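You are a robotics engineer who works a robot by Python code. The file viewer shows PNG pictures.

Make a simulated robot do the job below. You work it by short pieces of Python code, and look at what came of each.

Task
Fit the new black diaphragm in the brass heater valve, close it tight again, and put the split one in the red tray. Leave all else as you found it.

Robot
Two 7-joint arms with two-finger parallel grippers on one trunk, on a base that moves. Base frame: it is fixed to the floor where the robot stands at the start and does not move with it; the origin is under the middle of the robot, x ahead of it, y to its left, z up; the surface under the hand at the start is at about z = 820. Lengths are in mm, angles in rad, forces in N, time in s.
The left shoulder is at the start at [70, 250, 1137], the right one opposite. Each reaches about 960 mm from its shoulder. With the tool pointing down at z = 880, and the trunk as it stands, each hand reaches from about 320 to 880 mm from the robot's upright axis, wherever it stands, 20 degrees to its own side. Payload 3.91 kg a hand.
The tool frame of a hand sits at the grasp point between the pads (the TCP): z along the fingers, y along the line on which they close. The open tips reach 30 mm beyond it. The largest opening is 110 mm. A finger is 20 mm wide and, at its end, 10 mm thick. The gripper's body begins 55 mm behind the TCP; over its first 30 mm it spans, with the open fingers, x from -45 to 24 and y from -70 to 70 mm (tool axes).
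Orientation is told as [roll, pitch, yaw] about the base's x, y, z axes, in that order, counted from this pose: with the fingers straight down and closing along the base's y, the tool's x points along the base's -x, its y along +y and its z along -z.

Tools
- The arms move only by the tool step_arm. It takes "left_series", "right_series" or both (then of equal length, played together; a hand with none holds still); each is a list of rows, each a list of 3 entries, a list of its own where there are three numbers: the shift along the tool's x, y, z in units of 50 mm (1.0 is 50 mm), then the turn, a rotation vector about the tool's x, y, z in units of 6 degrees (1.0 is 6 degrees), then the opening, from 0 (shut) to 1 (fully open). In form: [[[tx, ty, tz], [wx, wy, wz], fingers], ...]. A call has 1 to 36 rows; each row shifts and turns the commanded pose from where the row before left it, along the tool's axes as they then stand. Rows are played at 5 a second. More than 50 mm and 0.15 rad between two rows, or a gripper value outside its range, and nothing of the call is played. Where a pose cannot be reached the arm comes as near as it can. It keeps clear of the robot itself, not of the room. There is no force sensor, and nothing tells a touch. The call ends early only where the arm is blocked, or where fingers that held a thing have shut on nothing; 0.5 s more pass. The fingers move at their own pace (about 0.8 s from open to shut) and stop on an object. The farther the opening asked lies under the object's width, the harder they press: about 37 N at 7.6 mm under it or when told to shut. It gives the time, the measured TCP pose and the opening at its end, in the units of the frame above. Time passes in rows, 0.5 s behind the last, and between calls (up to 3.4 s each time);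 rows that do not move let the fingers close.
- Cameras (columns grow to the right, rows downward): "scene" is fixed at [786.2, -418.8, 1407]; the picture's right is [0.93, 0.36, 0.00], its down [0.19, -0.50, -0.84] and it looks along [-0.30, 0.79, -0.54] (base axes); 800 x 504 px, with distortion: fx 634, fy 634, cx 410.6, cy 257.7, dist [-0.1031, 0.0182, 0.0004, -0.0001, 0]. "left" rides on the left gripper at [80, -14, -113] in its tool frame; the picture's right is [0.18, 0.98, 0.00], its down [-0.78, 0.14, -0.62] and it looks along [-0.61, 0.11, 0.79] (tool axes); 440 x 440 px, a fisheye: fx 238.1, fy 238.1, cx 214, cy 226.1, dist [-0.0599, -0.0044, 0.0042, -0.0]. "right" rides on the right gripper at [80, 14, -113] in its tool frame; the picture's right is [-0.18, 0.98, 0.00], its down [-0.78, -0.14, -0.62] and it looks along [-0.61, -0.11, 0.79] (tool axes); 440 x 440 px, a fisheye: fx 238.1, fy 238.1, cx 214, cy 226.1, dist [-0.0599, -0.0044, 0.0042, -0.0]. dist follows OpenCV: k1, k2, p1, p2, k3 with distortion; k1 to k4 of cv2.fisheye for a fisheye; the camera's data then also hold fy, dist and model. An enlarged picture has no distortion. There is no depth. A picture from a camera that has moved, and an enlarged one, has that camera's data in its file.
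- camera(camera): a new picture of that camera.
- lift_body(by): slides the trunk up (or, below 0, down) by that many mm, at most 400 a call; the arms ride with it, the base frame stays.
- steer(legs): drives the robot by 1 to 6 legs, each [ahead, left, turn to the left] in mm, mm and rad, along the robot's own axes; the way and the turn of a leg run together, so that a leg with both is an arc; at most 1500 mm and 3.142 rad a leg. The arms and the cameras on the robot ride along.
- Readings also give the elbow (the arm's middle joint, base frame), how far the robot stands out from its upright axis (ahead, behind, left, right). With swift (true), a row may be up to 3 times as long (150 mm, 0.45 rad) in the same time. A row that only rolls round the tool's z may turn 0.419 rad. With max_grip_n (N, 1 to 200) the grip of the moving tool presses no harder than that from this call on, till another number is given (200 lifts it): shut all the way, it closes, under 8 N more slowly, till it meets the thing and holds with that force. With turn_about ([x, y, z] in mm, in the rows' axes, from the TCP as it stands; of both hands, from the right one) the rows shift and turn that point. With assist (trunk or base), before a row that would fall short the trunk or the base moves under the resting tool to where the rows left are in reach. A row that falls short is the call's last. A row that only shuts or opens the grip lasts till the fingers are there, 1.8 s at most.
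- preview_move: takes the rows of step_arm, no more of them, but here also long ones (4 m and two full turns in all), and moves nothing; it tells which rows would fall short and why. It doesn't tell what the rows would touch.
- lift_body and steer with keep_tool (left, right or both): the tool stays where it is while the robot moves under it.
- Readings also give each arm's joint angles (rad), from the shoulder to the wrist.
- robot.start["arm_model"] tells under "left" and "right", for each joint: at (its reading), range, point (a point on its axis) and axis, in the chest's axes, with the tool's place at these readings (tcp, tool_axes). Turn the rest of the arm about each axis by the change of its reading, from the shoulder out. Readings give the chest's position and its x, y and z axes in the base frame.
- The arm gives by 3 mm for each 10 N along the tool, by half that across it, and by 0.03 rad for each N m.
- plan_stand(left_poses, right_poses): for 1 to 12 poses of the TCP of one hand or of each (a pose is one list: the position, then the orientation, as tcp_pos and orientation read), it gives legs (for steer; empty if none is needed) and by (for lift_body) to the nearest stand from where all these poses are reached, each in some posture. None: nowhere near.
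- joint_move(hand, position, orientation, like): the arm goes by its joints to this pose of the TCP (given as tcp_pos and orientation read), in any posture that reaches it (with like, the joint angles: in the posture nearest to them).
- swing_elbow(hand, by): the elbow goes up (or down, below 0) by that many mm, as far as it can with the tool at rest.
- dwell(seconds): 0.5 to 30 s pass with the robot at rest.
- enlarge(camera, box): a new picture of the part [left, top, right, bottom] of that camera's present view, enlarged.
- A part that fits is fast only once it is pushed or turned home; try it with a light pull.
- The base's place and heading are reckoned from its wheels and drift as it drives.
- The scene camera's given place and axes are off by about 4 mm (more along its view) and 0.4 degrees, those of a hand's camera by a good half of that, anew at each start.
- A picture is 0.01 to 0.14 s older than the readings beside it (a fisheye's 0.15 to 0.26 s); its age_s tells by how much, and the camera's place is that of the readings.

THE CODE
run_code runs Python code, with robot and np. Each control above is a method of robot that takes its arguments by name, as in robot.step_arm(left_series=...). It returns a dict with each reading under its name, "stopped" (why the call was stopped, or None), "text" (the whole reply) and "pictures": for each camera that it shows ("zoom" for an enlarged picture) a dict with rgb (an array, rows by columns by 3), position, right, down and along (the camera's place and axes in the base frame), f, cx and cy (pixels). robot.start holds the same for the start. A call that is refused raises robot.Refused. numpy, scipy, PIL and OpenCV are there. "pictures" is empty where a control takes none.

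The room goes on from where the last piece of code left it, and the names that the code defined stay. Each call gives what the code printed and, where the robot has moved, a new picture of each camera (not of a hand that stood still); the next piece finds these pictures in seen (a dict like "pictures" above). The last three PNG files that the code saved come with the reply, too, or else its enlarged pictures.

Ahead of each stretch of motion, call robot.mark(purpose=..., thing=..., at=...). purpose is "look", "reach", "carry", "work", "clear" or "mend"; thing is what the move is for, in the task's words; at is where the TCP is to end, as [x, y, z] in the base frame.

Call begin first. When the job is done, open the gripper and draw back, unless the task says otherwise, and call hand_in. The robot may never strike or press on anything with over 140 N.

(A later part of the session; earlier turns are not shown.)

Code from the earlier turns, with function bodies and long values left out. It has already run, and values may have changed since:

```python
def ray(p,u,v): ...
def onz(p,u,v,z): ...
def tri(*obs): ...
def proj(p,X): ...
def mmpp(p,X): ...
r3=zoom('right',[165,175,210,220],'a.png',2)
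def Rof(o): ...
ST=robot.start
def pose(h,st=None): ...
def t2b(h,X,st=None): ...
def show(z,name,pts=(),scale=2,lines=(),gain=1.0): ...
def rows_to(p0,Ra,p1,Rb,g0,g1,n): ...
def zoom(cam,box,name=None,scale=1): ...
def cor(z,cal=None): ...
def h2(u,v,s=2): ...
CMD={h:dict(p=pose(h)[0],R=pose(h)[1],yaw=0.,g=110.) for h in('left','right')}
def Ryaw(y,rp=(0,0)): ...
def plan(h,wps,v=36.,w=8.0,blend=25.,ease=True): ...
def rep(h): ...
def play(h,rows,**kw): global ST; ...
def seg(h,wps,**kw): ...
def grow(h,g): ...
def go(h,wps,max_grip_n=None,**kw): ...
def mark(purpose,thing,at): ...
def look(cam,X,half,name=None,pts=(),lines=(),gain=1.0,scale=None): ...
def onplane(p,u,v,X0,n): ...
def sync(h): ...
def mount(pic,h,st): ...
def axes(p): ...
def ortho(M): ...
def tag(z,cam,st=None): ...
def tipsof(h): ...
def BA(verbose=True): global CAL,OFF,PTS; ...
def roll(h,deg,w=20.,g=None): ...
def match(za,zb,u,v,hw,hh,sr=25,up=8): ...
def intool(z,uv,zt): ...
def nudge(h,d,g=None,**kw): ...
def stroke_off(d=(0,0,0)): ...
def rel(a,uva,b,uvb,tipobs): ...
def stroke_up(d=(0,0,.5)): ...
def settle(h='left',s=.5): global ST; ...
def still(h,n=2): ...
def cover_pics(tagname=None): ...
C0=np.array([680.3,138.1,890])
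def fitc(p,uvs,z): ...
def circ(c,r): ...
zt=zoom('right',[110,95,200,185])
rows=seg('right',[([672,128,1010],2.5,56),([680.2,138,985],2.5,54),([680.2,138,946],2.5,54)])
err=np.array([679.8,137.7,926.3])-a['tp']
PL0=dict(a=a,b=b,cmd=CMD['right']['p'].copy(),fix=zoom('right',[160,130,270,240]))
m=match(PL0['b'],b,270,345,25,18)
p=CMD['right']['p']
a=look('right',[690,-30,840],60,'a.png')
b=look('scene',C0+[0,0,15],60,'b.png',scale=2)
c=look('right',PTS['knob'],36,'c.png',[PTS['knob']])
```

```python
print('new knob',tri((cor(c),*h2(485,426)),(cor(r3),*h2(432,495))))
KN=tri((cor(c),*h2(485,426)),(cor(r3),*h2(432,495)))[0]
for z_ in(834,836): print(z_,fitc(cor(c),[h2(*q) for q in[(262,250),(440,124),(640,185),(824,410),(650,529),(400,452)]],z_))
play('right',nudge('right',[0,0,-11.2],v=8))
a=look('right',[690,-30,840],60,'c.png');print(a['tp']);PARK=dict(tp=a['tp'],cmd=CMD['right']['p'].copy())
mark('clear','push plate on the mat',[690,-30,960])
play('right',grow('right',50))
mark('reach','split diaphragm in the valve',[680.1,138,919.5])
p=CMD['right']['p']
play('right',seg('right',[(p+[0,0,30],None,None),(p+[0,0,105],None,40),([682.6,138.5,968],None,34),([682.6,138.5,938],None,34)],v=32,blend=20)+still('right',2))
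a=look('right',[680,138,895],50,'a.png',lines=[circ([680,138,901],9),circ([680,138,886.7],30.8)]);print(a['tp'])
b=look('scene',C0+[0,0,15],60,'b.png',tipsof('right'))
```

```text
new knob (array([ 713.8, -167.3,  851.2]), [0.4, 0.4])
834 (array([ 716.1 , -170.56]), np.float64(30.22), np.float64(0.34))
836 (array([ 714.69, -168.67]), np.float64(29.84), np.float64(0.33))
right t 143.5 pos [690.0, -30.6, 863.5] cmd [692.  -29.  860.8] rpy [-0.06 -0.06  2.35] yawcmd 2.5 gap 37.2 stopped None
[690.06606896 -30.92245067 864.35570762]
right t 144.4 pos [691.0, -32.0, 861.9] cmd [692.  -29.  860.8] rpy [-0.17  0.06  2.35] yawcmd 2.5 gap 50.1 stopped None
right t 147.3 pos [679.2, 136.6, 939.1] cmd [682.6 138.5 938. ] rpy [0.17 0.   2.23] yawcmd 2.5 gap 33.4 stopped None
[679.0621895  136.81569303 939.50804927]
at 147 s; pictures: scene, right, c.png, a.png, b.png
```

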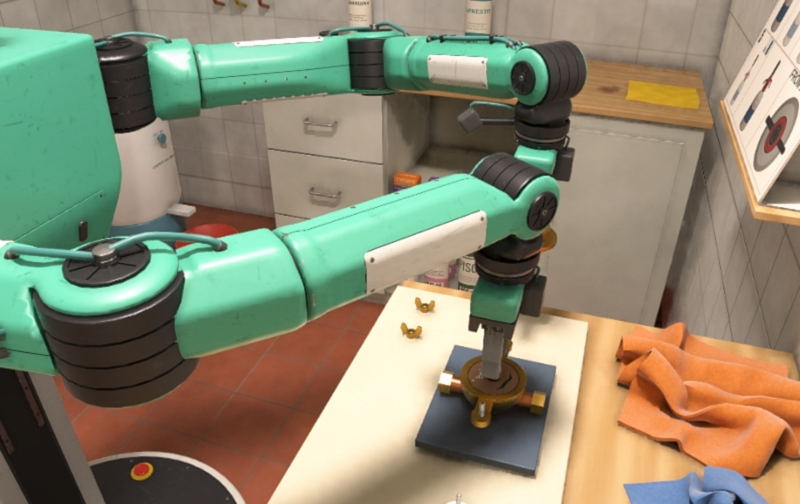

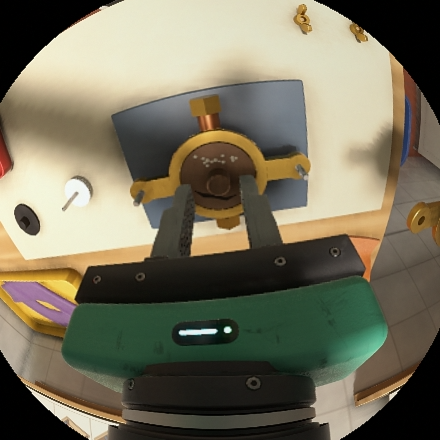

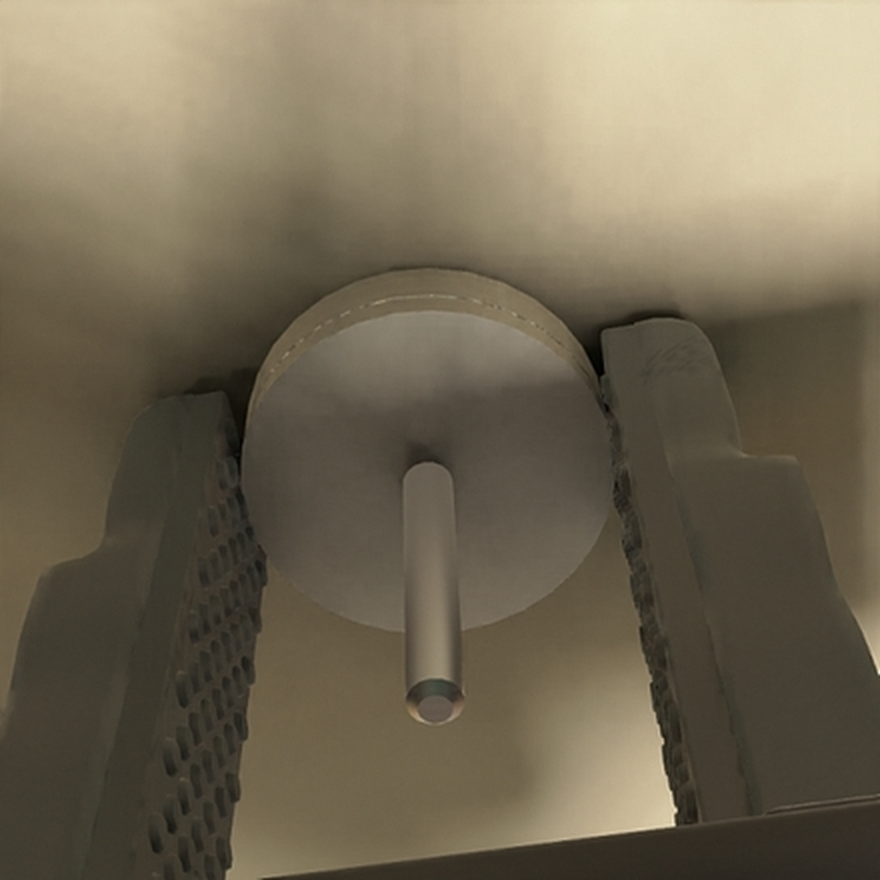

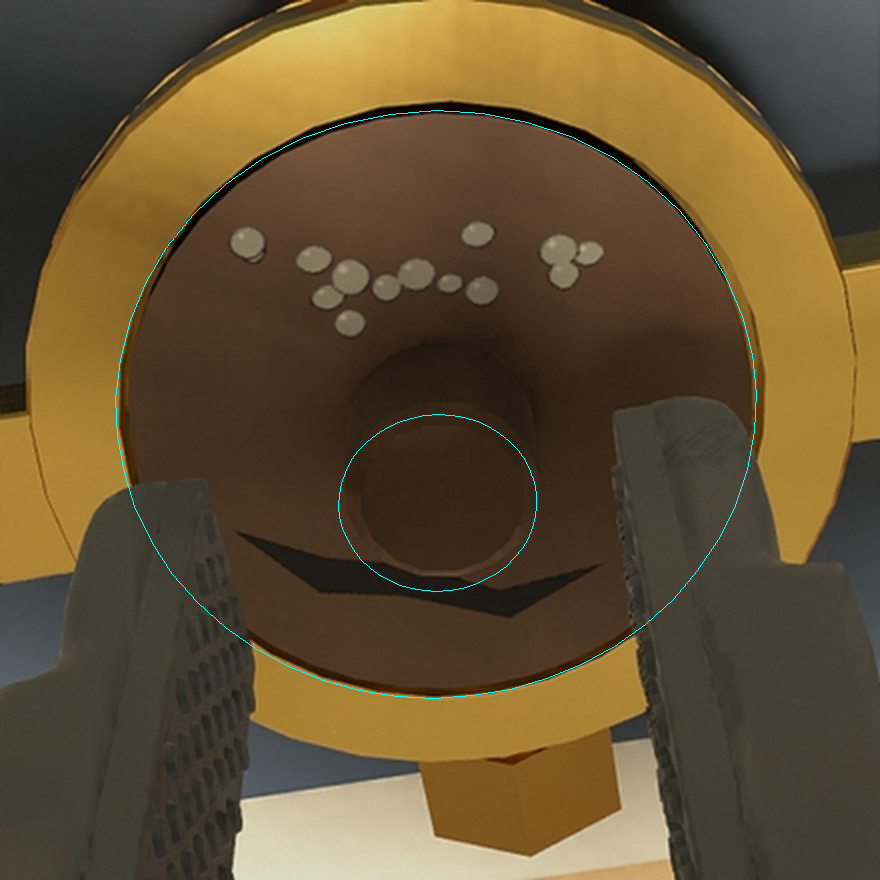

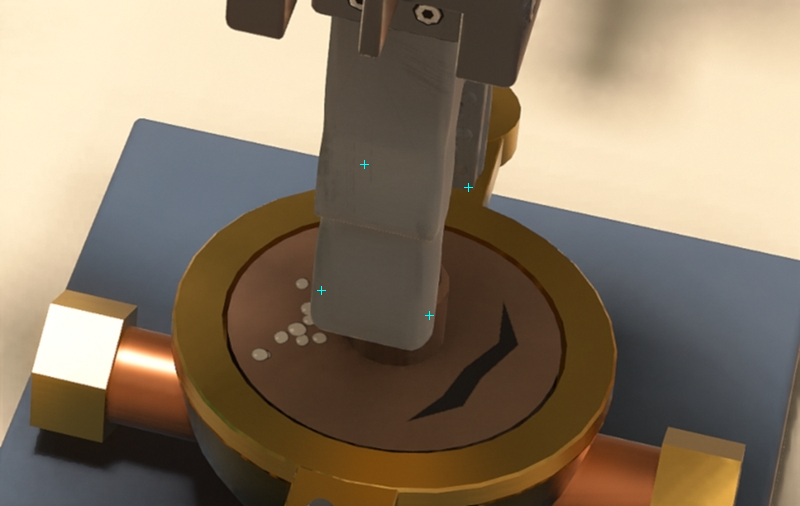

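```python
OLDV=dict(a=a,b=b)
play('right',nudge('right',[.2,1.4,-19],28,v=12)+grow('right',0),max_grip_n=20)
a=look('right',[680,138,895],50,'a.png',lines=[circ([680,138,886.7],30.8)]);print(a['tp'])
b=look('scene',C0+[0,0,15],60,'b.png')
DI0=dict(a=a,b=b,cmd=CMD['right']['p'].copy(),fix=zoom('right',[160,130,270,240]))
mark('carry','split diaphragm to the red tray',[581,-191,873])
play('right',nudge('right',[0,0,12],v=7)+still('right',1))
a=look('right',[680,138,895],50,'c.png');print(a['tp']);DI1=dict(a=a,b=look('scene',C0+[0,0,15],60),cmd=CMD['right']['p'].copy(),fix=zoom('right',[160,130,270,240]))
print([onz(cor(zt),*h2(*q),853).round(0) for q in[(180,325),(640,210),(770,660),(370,748)]])
```

```text
right t 149.3 pos [682.5, 138.4, 920.1] cmd [682.8 139.9 919. ] rpy [ 0.11 -0.11  2.35] yawcmd 2.5 gap 17.0 stopped None
[681.76702049 138.28791485 921.08545558]
right t 150.5 pos [680.8, 137.2, 932.6] cmd [682.8 139.9 931. ] rpy [0.06 0.06 2.41] yawcmd 2.5 gap 17.0 stopped None
[680.2932241  137.32311974 933.03428087]
[array([ 534., -245.,  853.]), array([ 531., -145.,  853.]), array([ 625., -141.,  853.]), array([ 629., -242.,  853.])]
at 151 s; pictures: scene, right, a.png, b.png, c.png
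```

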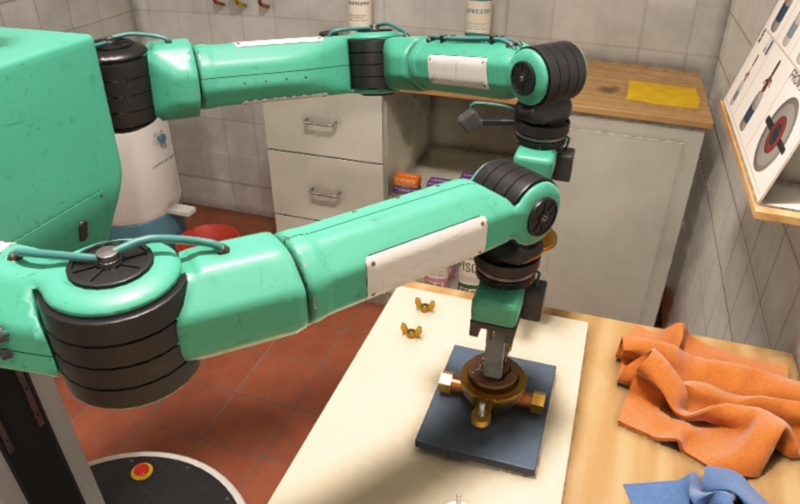

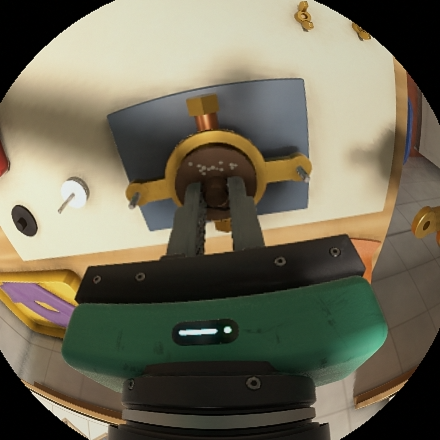

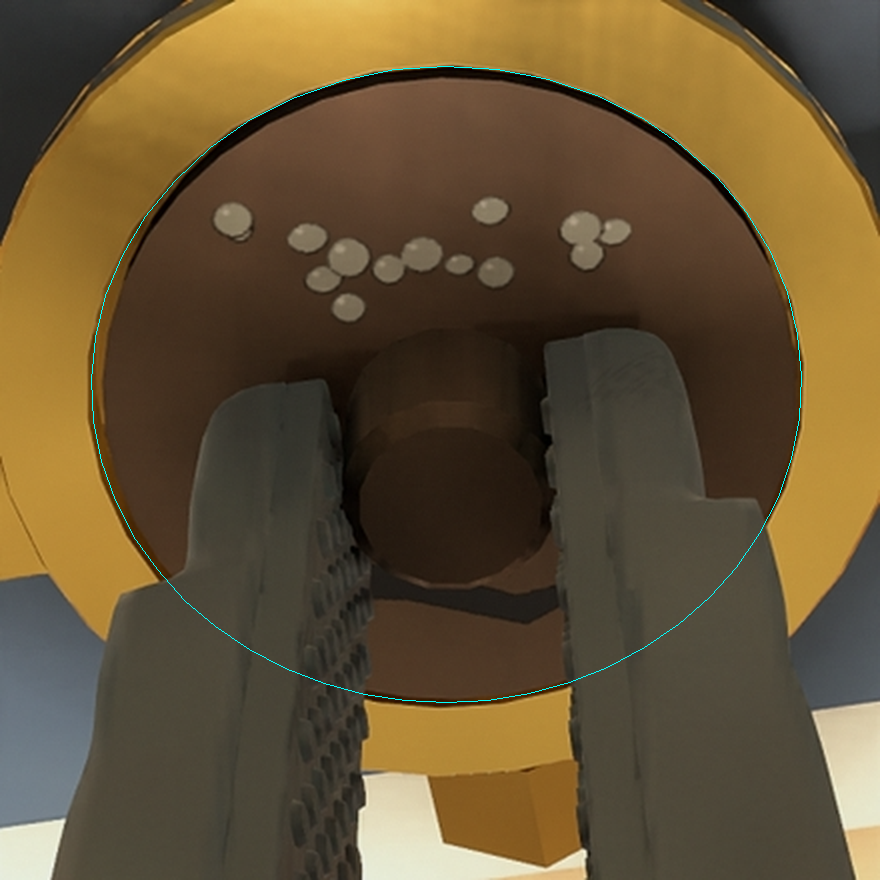

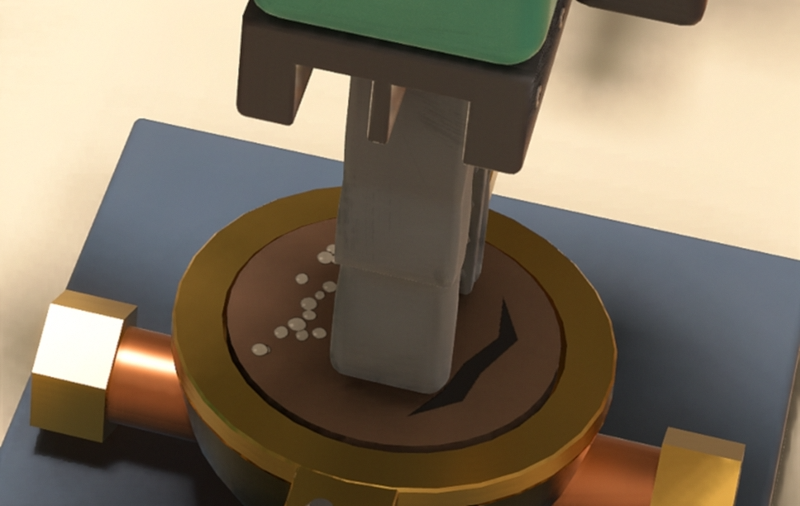

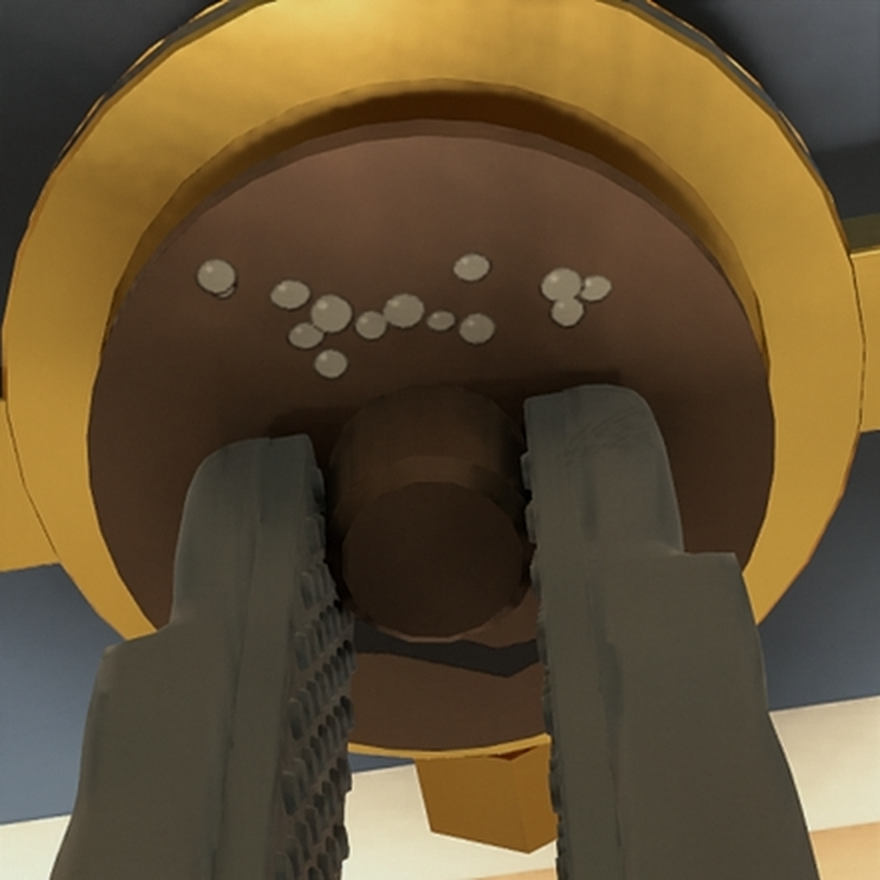

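```python
p=CMD['right']['p']
rows=seg('right',[(p+[0,0,35],None,None),([582,-191.5,955],None,None),([582,-191.5,882],None,None)],v=34)+nudge('right',[0,0,-10.5],v=8)
print(robot.preview_move(right_series=rows)['text'])
play('right',rows+still('right',1))
a=look('right',[580,-193,840],100,'a.png');print(a['tp'])
b=look('scene',C0+[0,0,15],60,'b.png',scale=2);EMPTY=b
c=look('left',C0,30,'c.png')
```

```text
every row is in reach
right t 155.0 pos [579.5, -192.7, 873.5] cmd [ 582.  -191.5  871.5] rpy [ 0.11 -0.06  2.41] yawcmd 2.5 gap 17.0 stopped None
[ 579.53117323 -193.17318813  873.89177936]
at 155 s; pictures: scene, right, a.png, b.png, c.png
```

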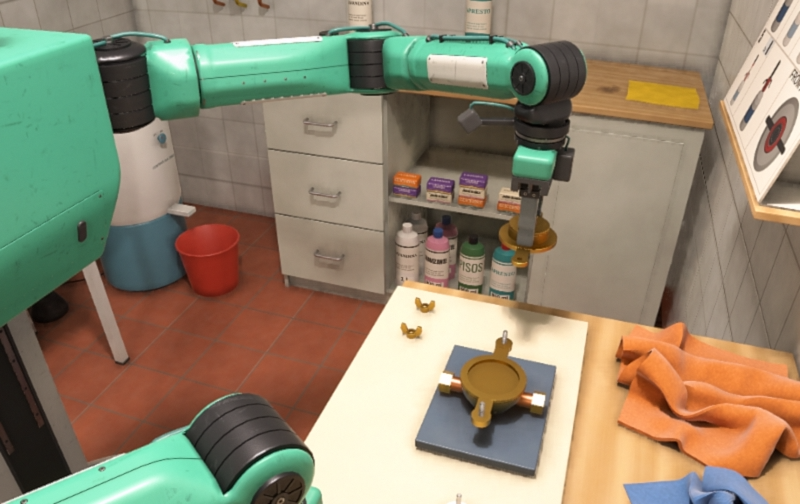

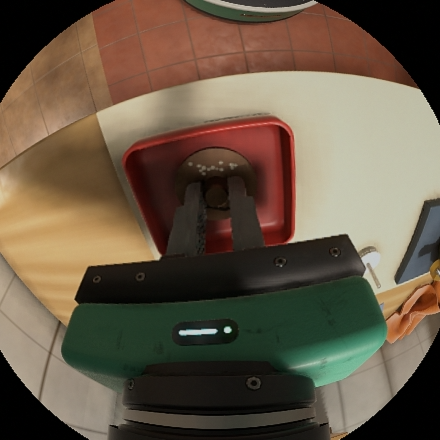

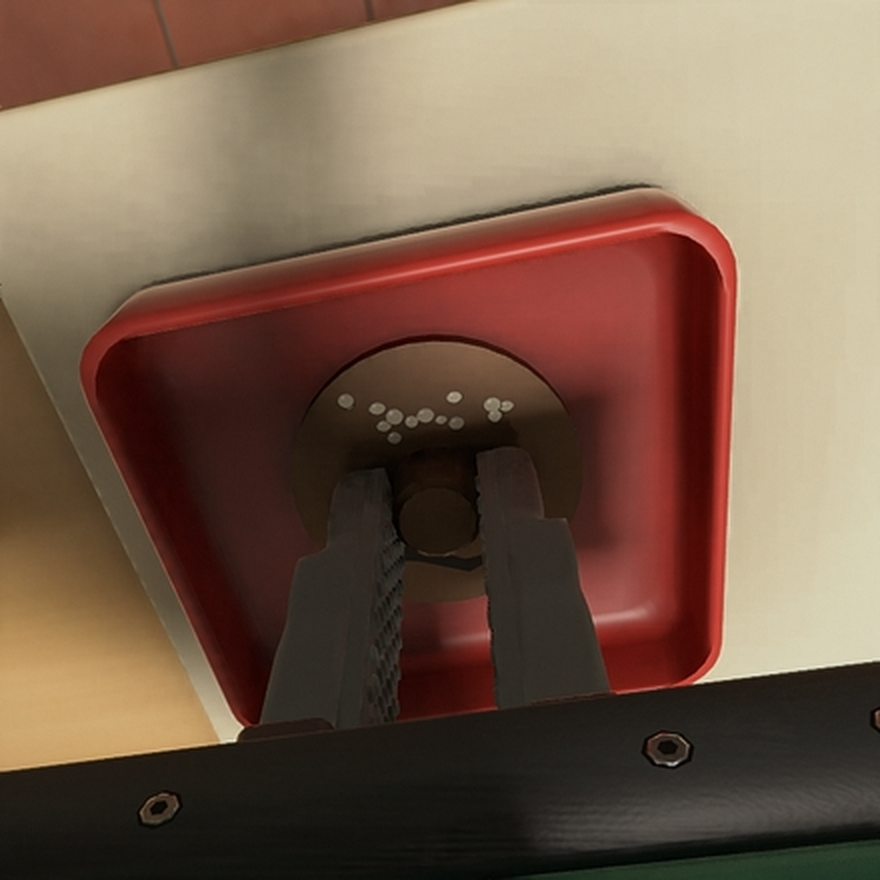

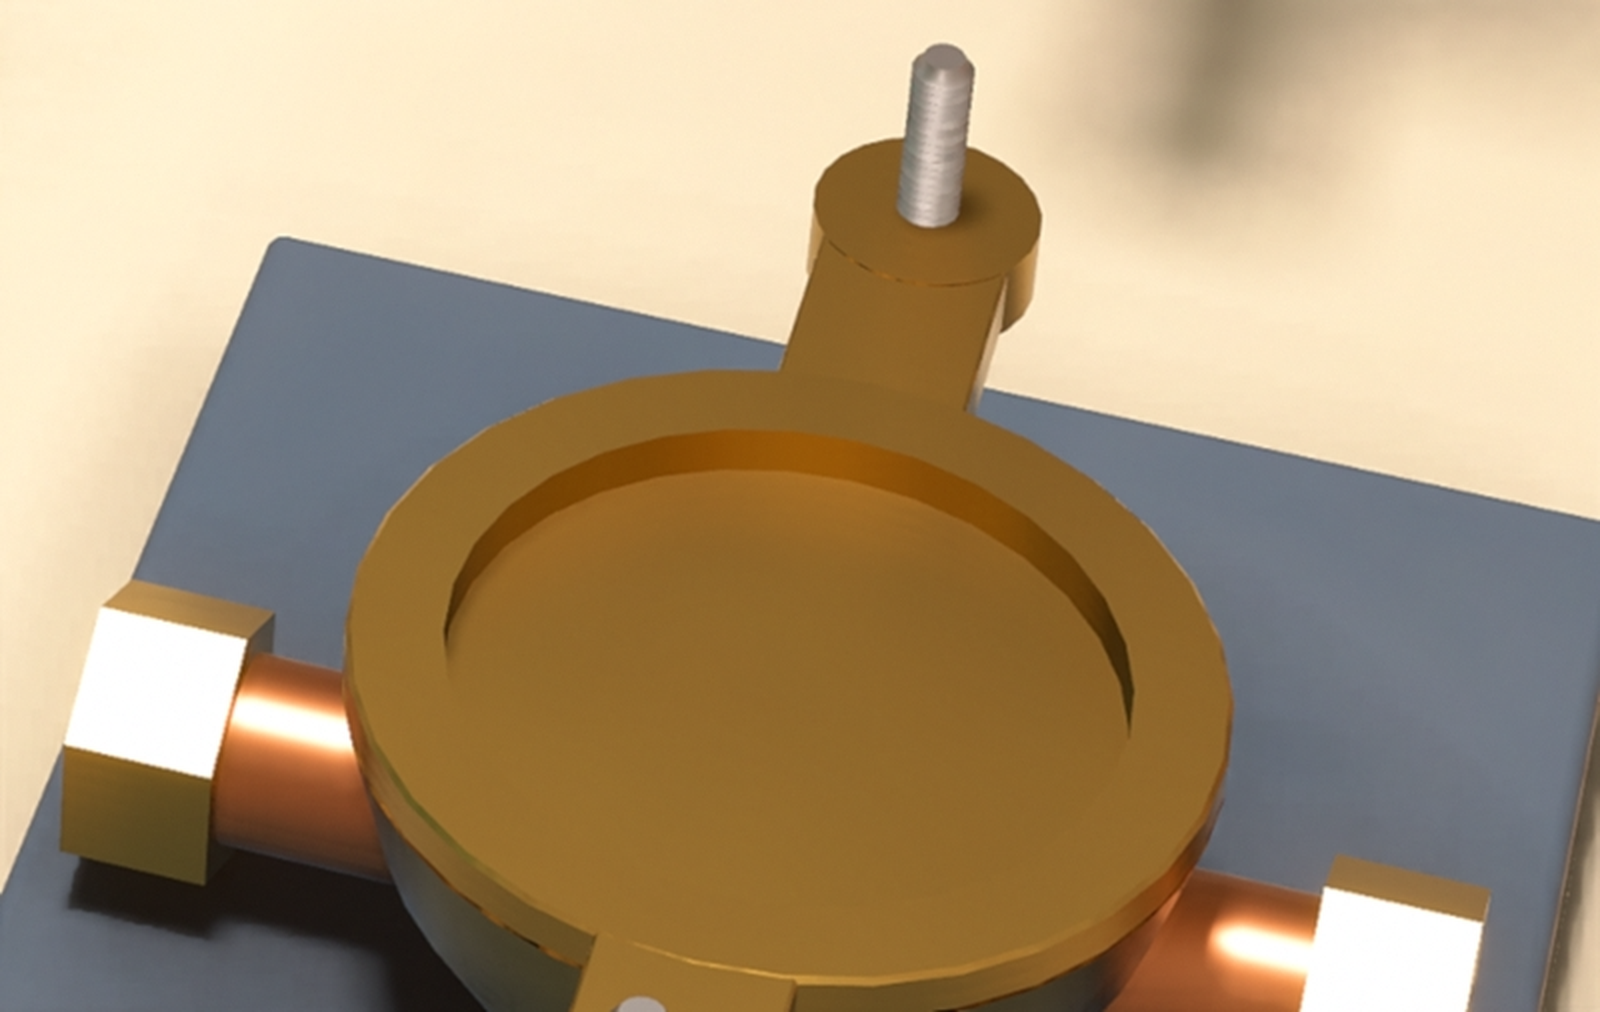

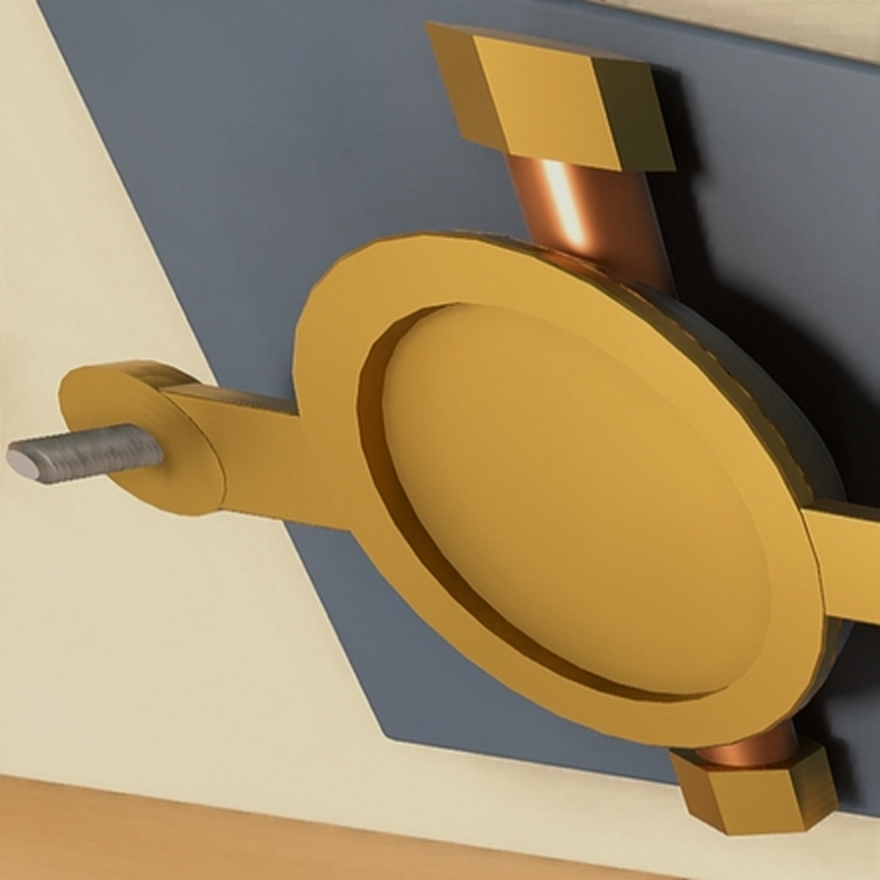

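```python
mark('clear','split diaphragm in the red tray',[580,-193,915])
play('right',nudge('right',[0,0,-1])+grow('right',32))
mark('reach','new black diaphragm',[714.4,-168.3,869])
p=CMD['right']['p']
play('right',seg('right',[(p+[0,0,50],None,None),([717,-167,922],None,None),([717,-167,886],None,None)],v=30,blend=18)+still('right',2))
KN=np.array([714.4,-168.3,850])
a=look('right',KN-[0,0,6],50,'a.png',lines=[circ(KN,7.7),circ(KN-[0,0,14.7],30)],gain=1.5);print(a['tp'])
```

```text
right t 155.7 pos [581.1, -194.0, 871.1] cmd [ 582.  -191.5  870.5] rpy [0.06 0.06 2.41] yawcmd 2.5 gap 31.6 stopped None
right t 158.2 pos [717.0, -166.5, 889.4] cmd [ 717. -167.  886.] rpy [0.06 0.06 2.41] yawcmd 2.5 gap 31.6 stopped None
[ 715.9006767  -166.93598094  889.03560326]
at 158 s; pictures: scene, right, a.png
```

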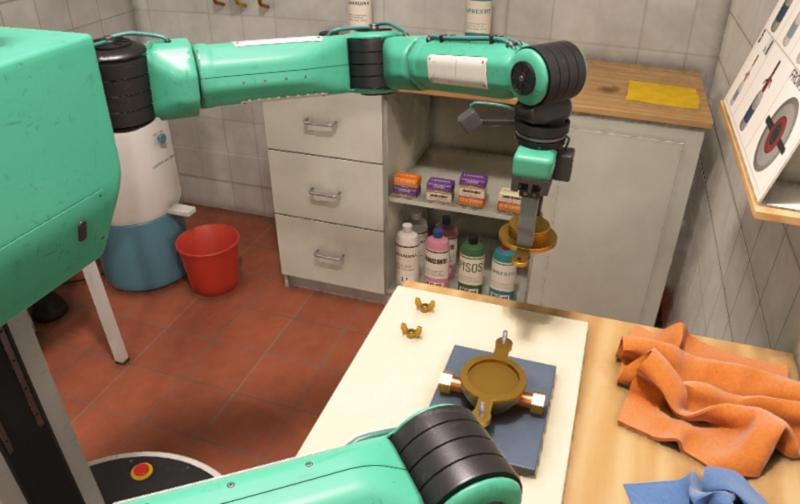

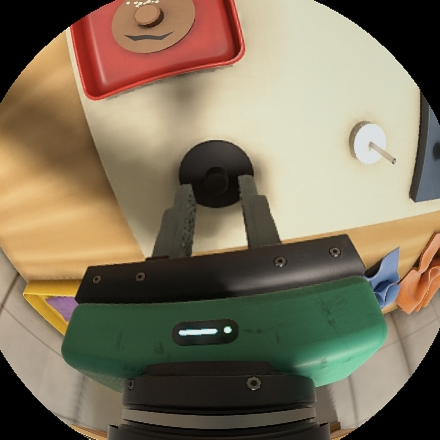

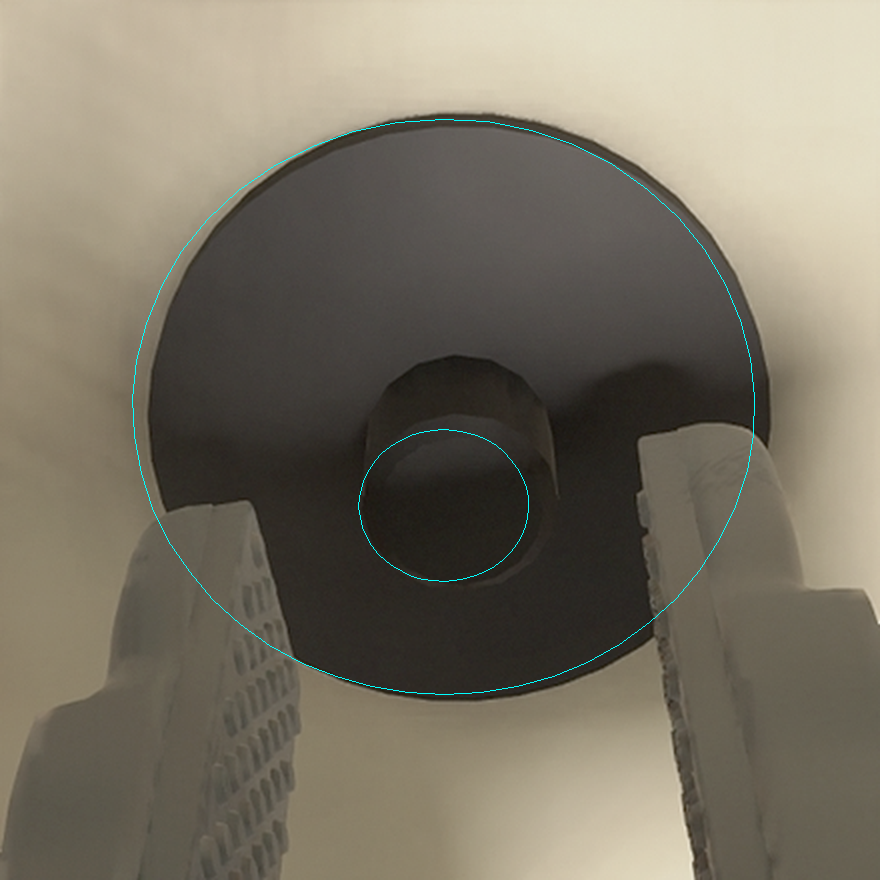

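```python
cc=fitc(cor(a),[h2(*q) for q in[(149,415),(455,126),(771,405),(460,701)]],835.3);print(cc)
d_=np.r_[cc[0],869]-a['tp'];print(d_)
play('right',nudge('right',d_+[-.4,0,.5],27,v=12)+grow('right',0),max_grip_n=25)
a=look('right',KN-[0,0,6],50,'a.png',lines=[circ(KN-[0,0,14.7],30)],gain=1.5);print(a['tp']);NEW0=a
```

```text
(array([ 715.32, -166.85]), np.float64(30.09), np.float64(0.03))
[ -0.5806767    0.08598094 -20.03560326]
right t 160.1 pos [715.2, -168.2, 869.1] cmd [ 716.  -166.9  866.5] rpy [-0.06  0.06  2.41] yawcmd 2.5 gap 16.5 stopped None
[ 714.79318179 -168.2501111   868.6964376 ]
at 160 s; pictures: scene, right, a.png
```

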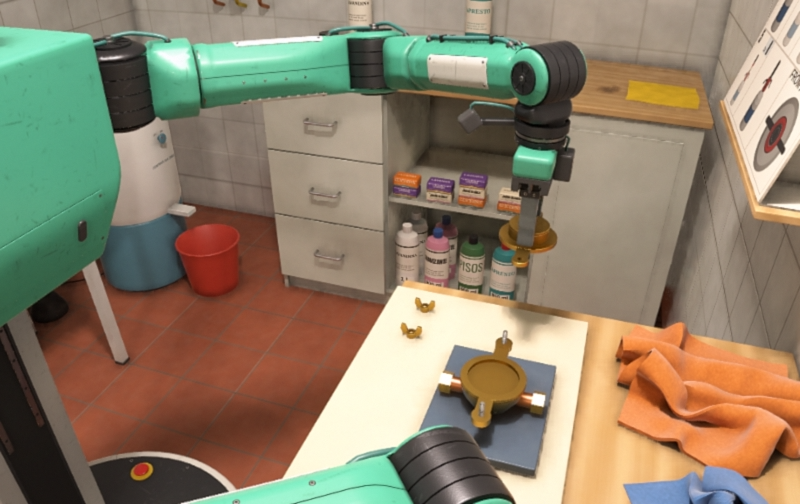

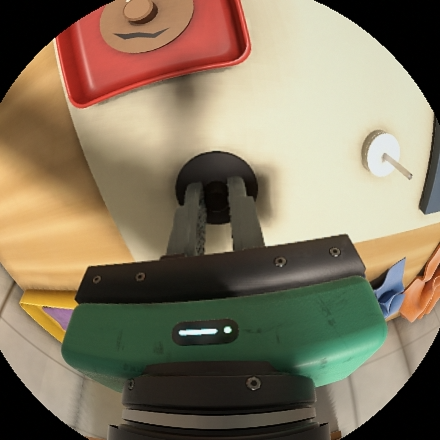

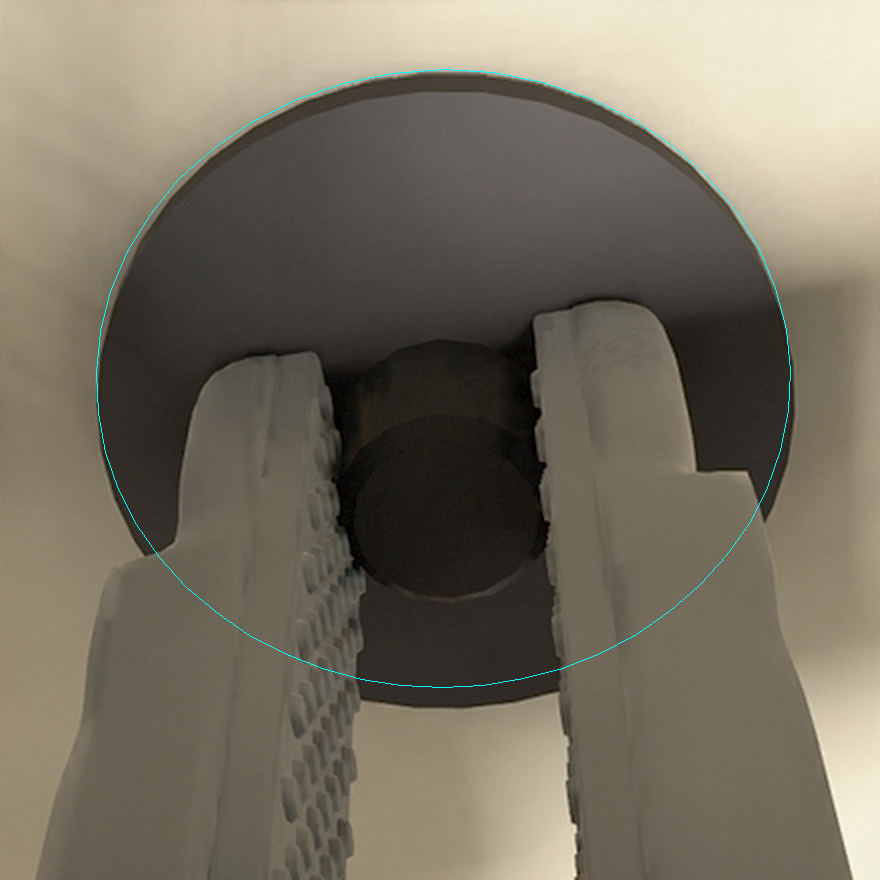

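```python
mark('carry','new black diaphragm into the valve',[678.6,137.7,919.1])
p=CMD['right']['p']
rows=seg('right',[(p+[0,0,45],None,None),([708,-100,962],None,None),([680.6,139.5,968],None,None),([680.6,139.5,936],None,None)],v=32,blend=18)+nudge('right',[0,0,-11],v=7)
play('right',rows+still('right',2))
a=look('right',[680,138,895],56,'a.png',lines=[circ([680,138,886.7],30.8),circ([680,138,886.7],39.8)],gain=1.3);print(a['tp'])
b=look('scene',C0+[0,0,15],60,'b.png',scale=2,gain=1.3)
c=look('left',C0,30,'c.png',gain=1.3)
```

```text
right t 165.2 pos [679.9, 138.9, 926.7] cmd [680.6 139.5 925. ] rpy [-0.06 -0.06  2.41] yawcmd 2.5 gap 16.5 stopped None
[679.60317826 139.30914578 927.57401513]
at 165 s; pictures: scene, right, a.png, b.png, c.png
```

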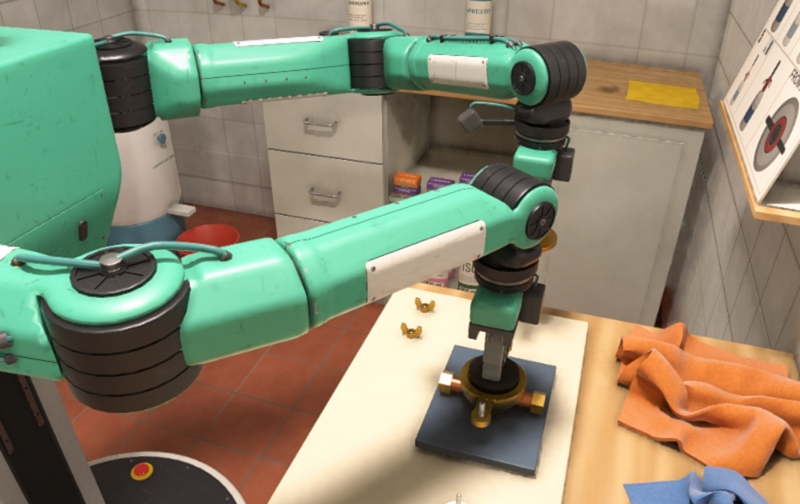

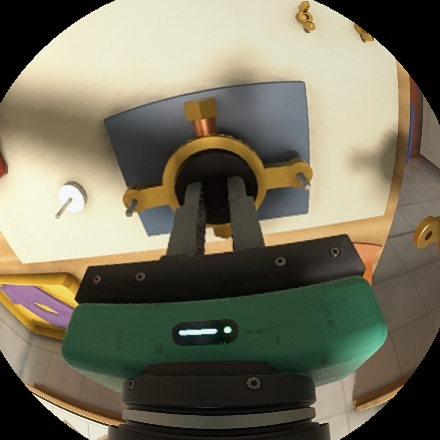

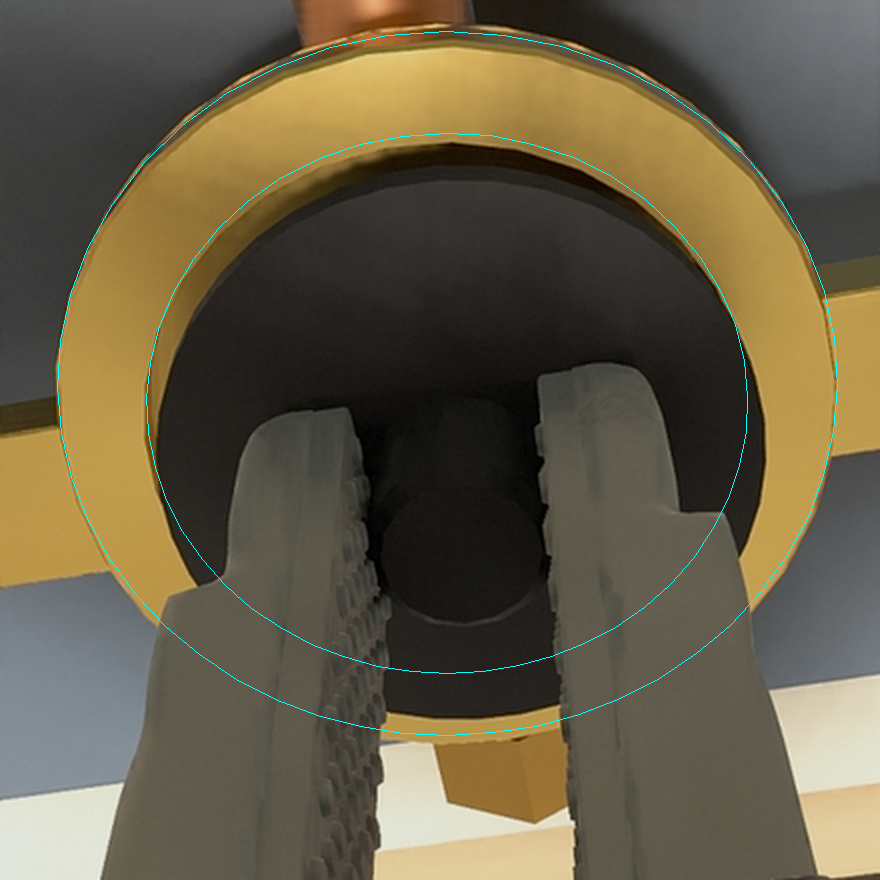

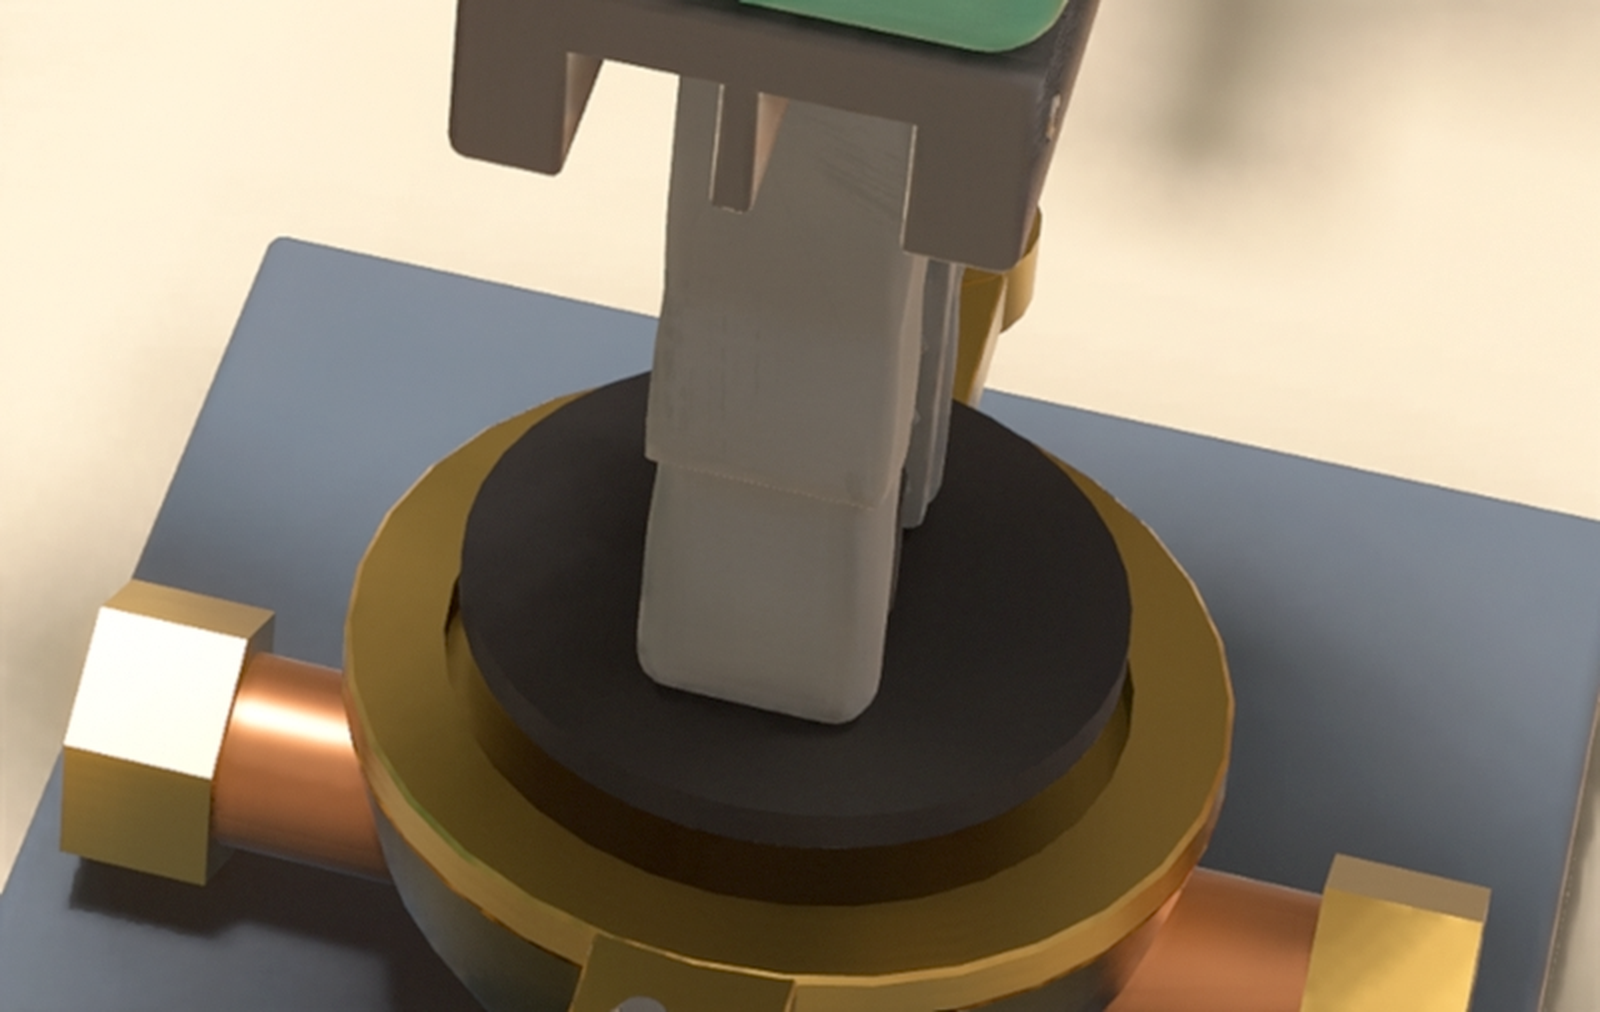

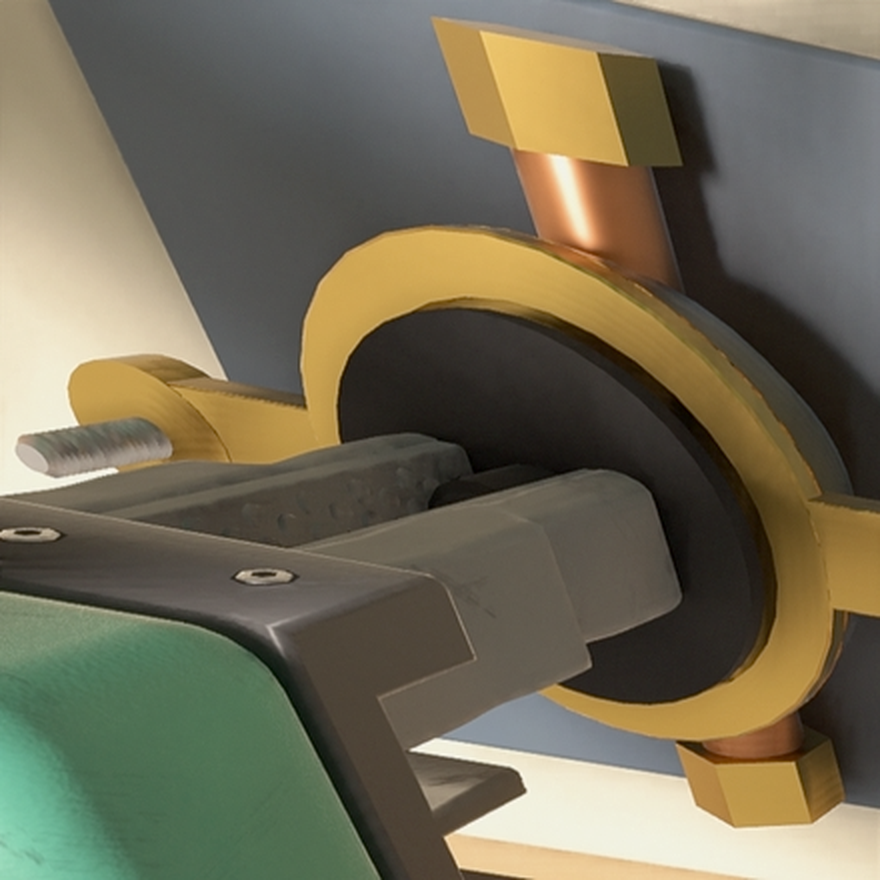

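```python
H=lambda L:[h2(*q) for q in L]
A,B,C_=cor(a),cor(b),cor(c)
rA=fitc(A,H([(145,410),(452,143),(250,208),(620,193),(700,270)]),886.7);fA=fitc(A,H([(59,380),(450,46),(835,380),(470,742),(120,572),(790,555)]),886.7)
rB=fitc(cor(EMPTY),H([(444,640),(750,429),(1133,700),(830,906),(520,494),(1040,525)]),886.7)
fC=fitc(C_,H([(301,345),(430,227),(690,334),(830,610),(690,739),(570,708)]),886.7)
print(rA,fA,rB,fC)
for z_ in(892,893,894):
    dA=fitc(A,H([(157,450),(460,180),(767,450),(470,718),(200,588),(735,565)]),z_)
    dB=fitc(B,H([(462,555),(580,398),(1131,610),(830,818),(1020,438)]),z_)
    dC=fitc(C_,H([(338,410),(450,308),(640,703),(754,600),(640,402)]),z_)
    print(z_,dA[0]-fA[0],dA[1],dB[0]-rB[0],dB[1],dC[0]-fC[0],dC[1])
```

```text
(array([680.95, 137.65]), np.float64(30.87), np.float64(0.02)) (array([681.05, 137.93]), np.float64(39.64), np.float64(0.21)) (array([679.88, 138.3 ]), np.float64(31.08), np.float64(0.1)) (array([678.95, 140.59]), np.float64(39.51), np.float64(0.43))
892 [1.48 1.16] 30.75 [-0.77  4.46] 30.18 [ 1.35 -1.21] 30.1
893 [0.91 1.23] 30.54 [-0.57  3.37] 30.12 [ 0.96 -0.43] 29.97
894 [0.35 1.3 ] 30.34 [-0.37  2.29] 30.06 [0.57 0.35] 29.84
at 165 s; pictures: none, as the robot has not moved
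```

```python
def shift3(pairs,X):
    """3-D shift of a rigid thing near X from template matches in resting cameras"""
    J=[];y=[]
    for za,zb,(u,v,hw,hh),ref in pairs:
        m=match(za,zb,u,v,hw,hh,min(40,u-hw-4,v-hh-4),4);r_=match(za,zb,*ref,8,4) if ref else (0,0,1);print(m,r_)
        Z=cor(za);J.append(np.array([proj(Z,X+e_)-proj(Z,X) for e_ in np.eye(3)]).T);y+=[m[0]-r_[0],m[1]-r_[1]]
    return np.linalg.lstsq(np.vstack(J),np.array(y),rcond=None)[0].round(2)
b0,c0=b,c
play('right',nudge('right',[0,-1.2,-3.2],v=5)+still('right',1))
b=look('scene',C0+[0,0,15],60,'b.png',gain=1.3);c=look('left',C0,30,'c.png',gain=1.3)
s_=shift3([(b0,b,(380,345,70,30),None),(c0,c,(305,275,45,45),(290,50,50,30))],np.array([680,138,898.]));off=s_+[0,1.3,9];print(s_,off)
a=look('right',[680,138,895],56,'a.png',gain=1.3);print(a['tp'])
if np.linalg.norm(off[:2])<.75:
    play('right',nudge('right',[0,0,-off[2]-1],v=5)+still('right',1))
    b=look('scene',C0+[0,0,15],60,'b.png',gain=1.3);c=look('left',C0,30,'c.png',gain=1.3)
    a=look('right',[680,138,895],56,'a.png',gain=1.3);print(a['tp'])
```

```text
right t 166.0 pos [677.9, 137.3, 924.6] cmd [680.6 138.3 921.8] rpy [-0.06  0.06  2.41] yawcmd 2.5 gap 16.5 stopped None
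(-8.75, 12.75, 1.0) (0, 0, 1)
(-6.5, -4.25, 0.99) (0.0, 0.0, 1.0)
[-0.78 -2.5  -1.16] [-0.78 -1.2   7.84]
[678.38294899 137.81001419 924.68813951]
at 166 s; pictures: scene, b.png, c.png, a.png
```

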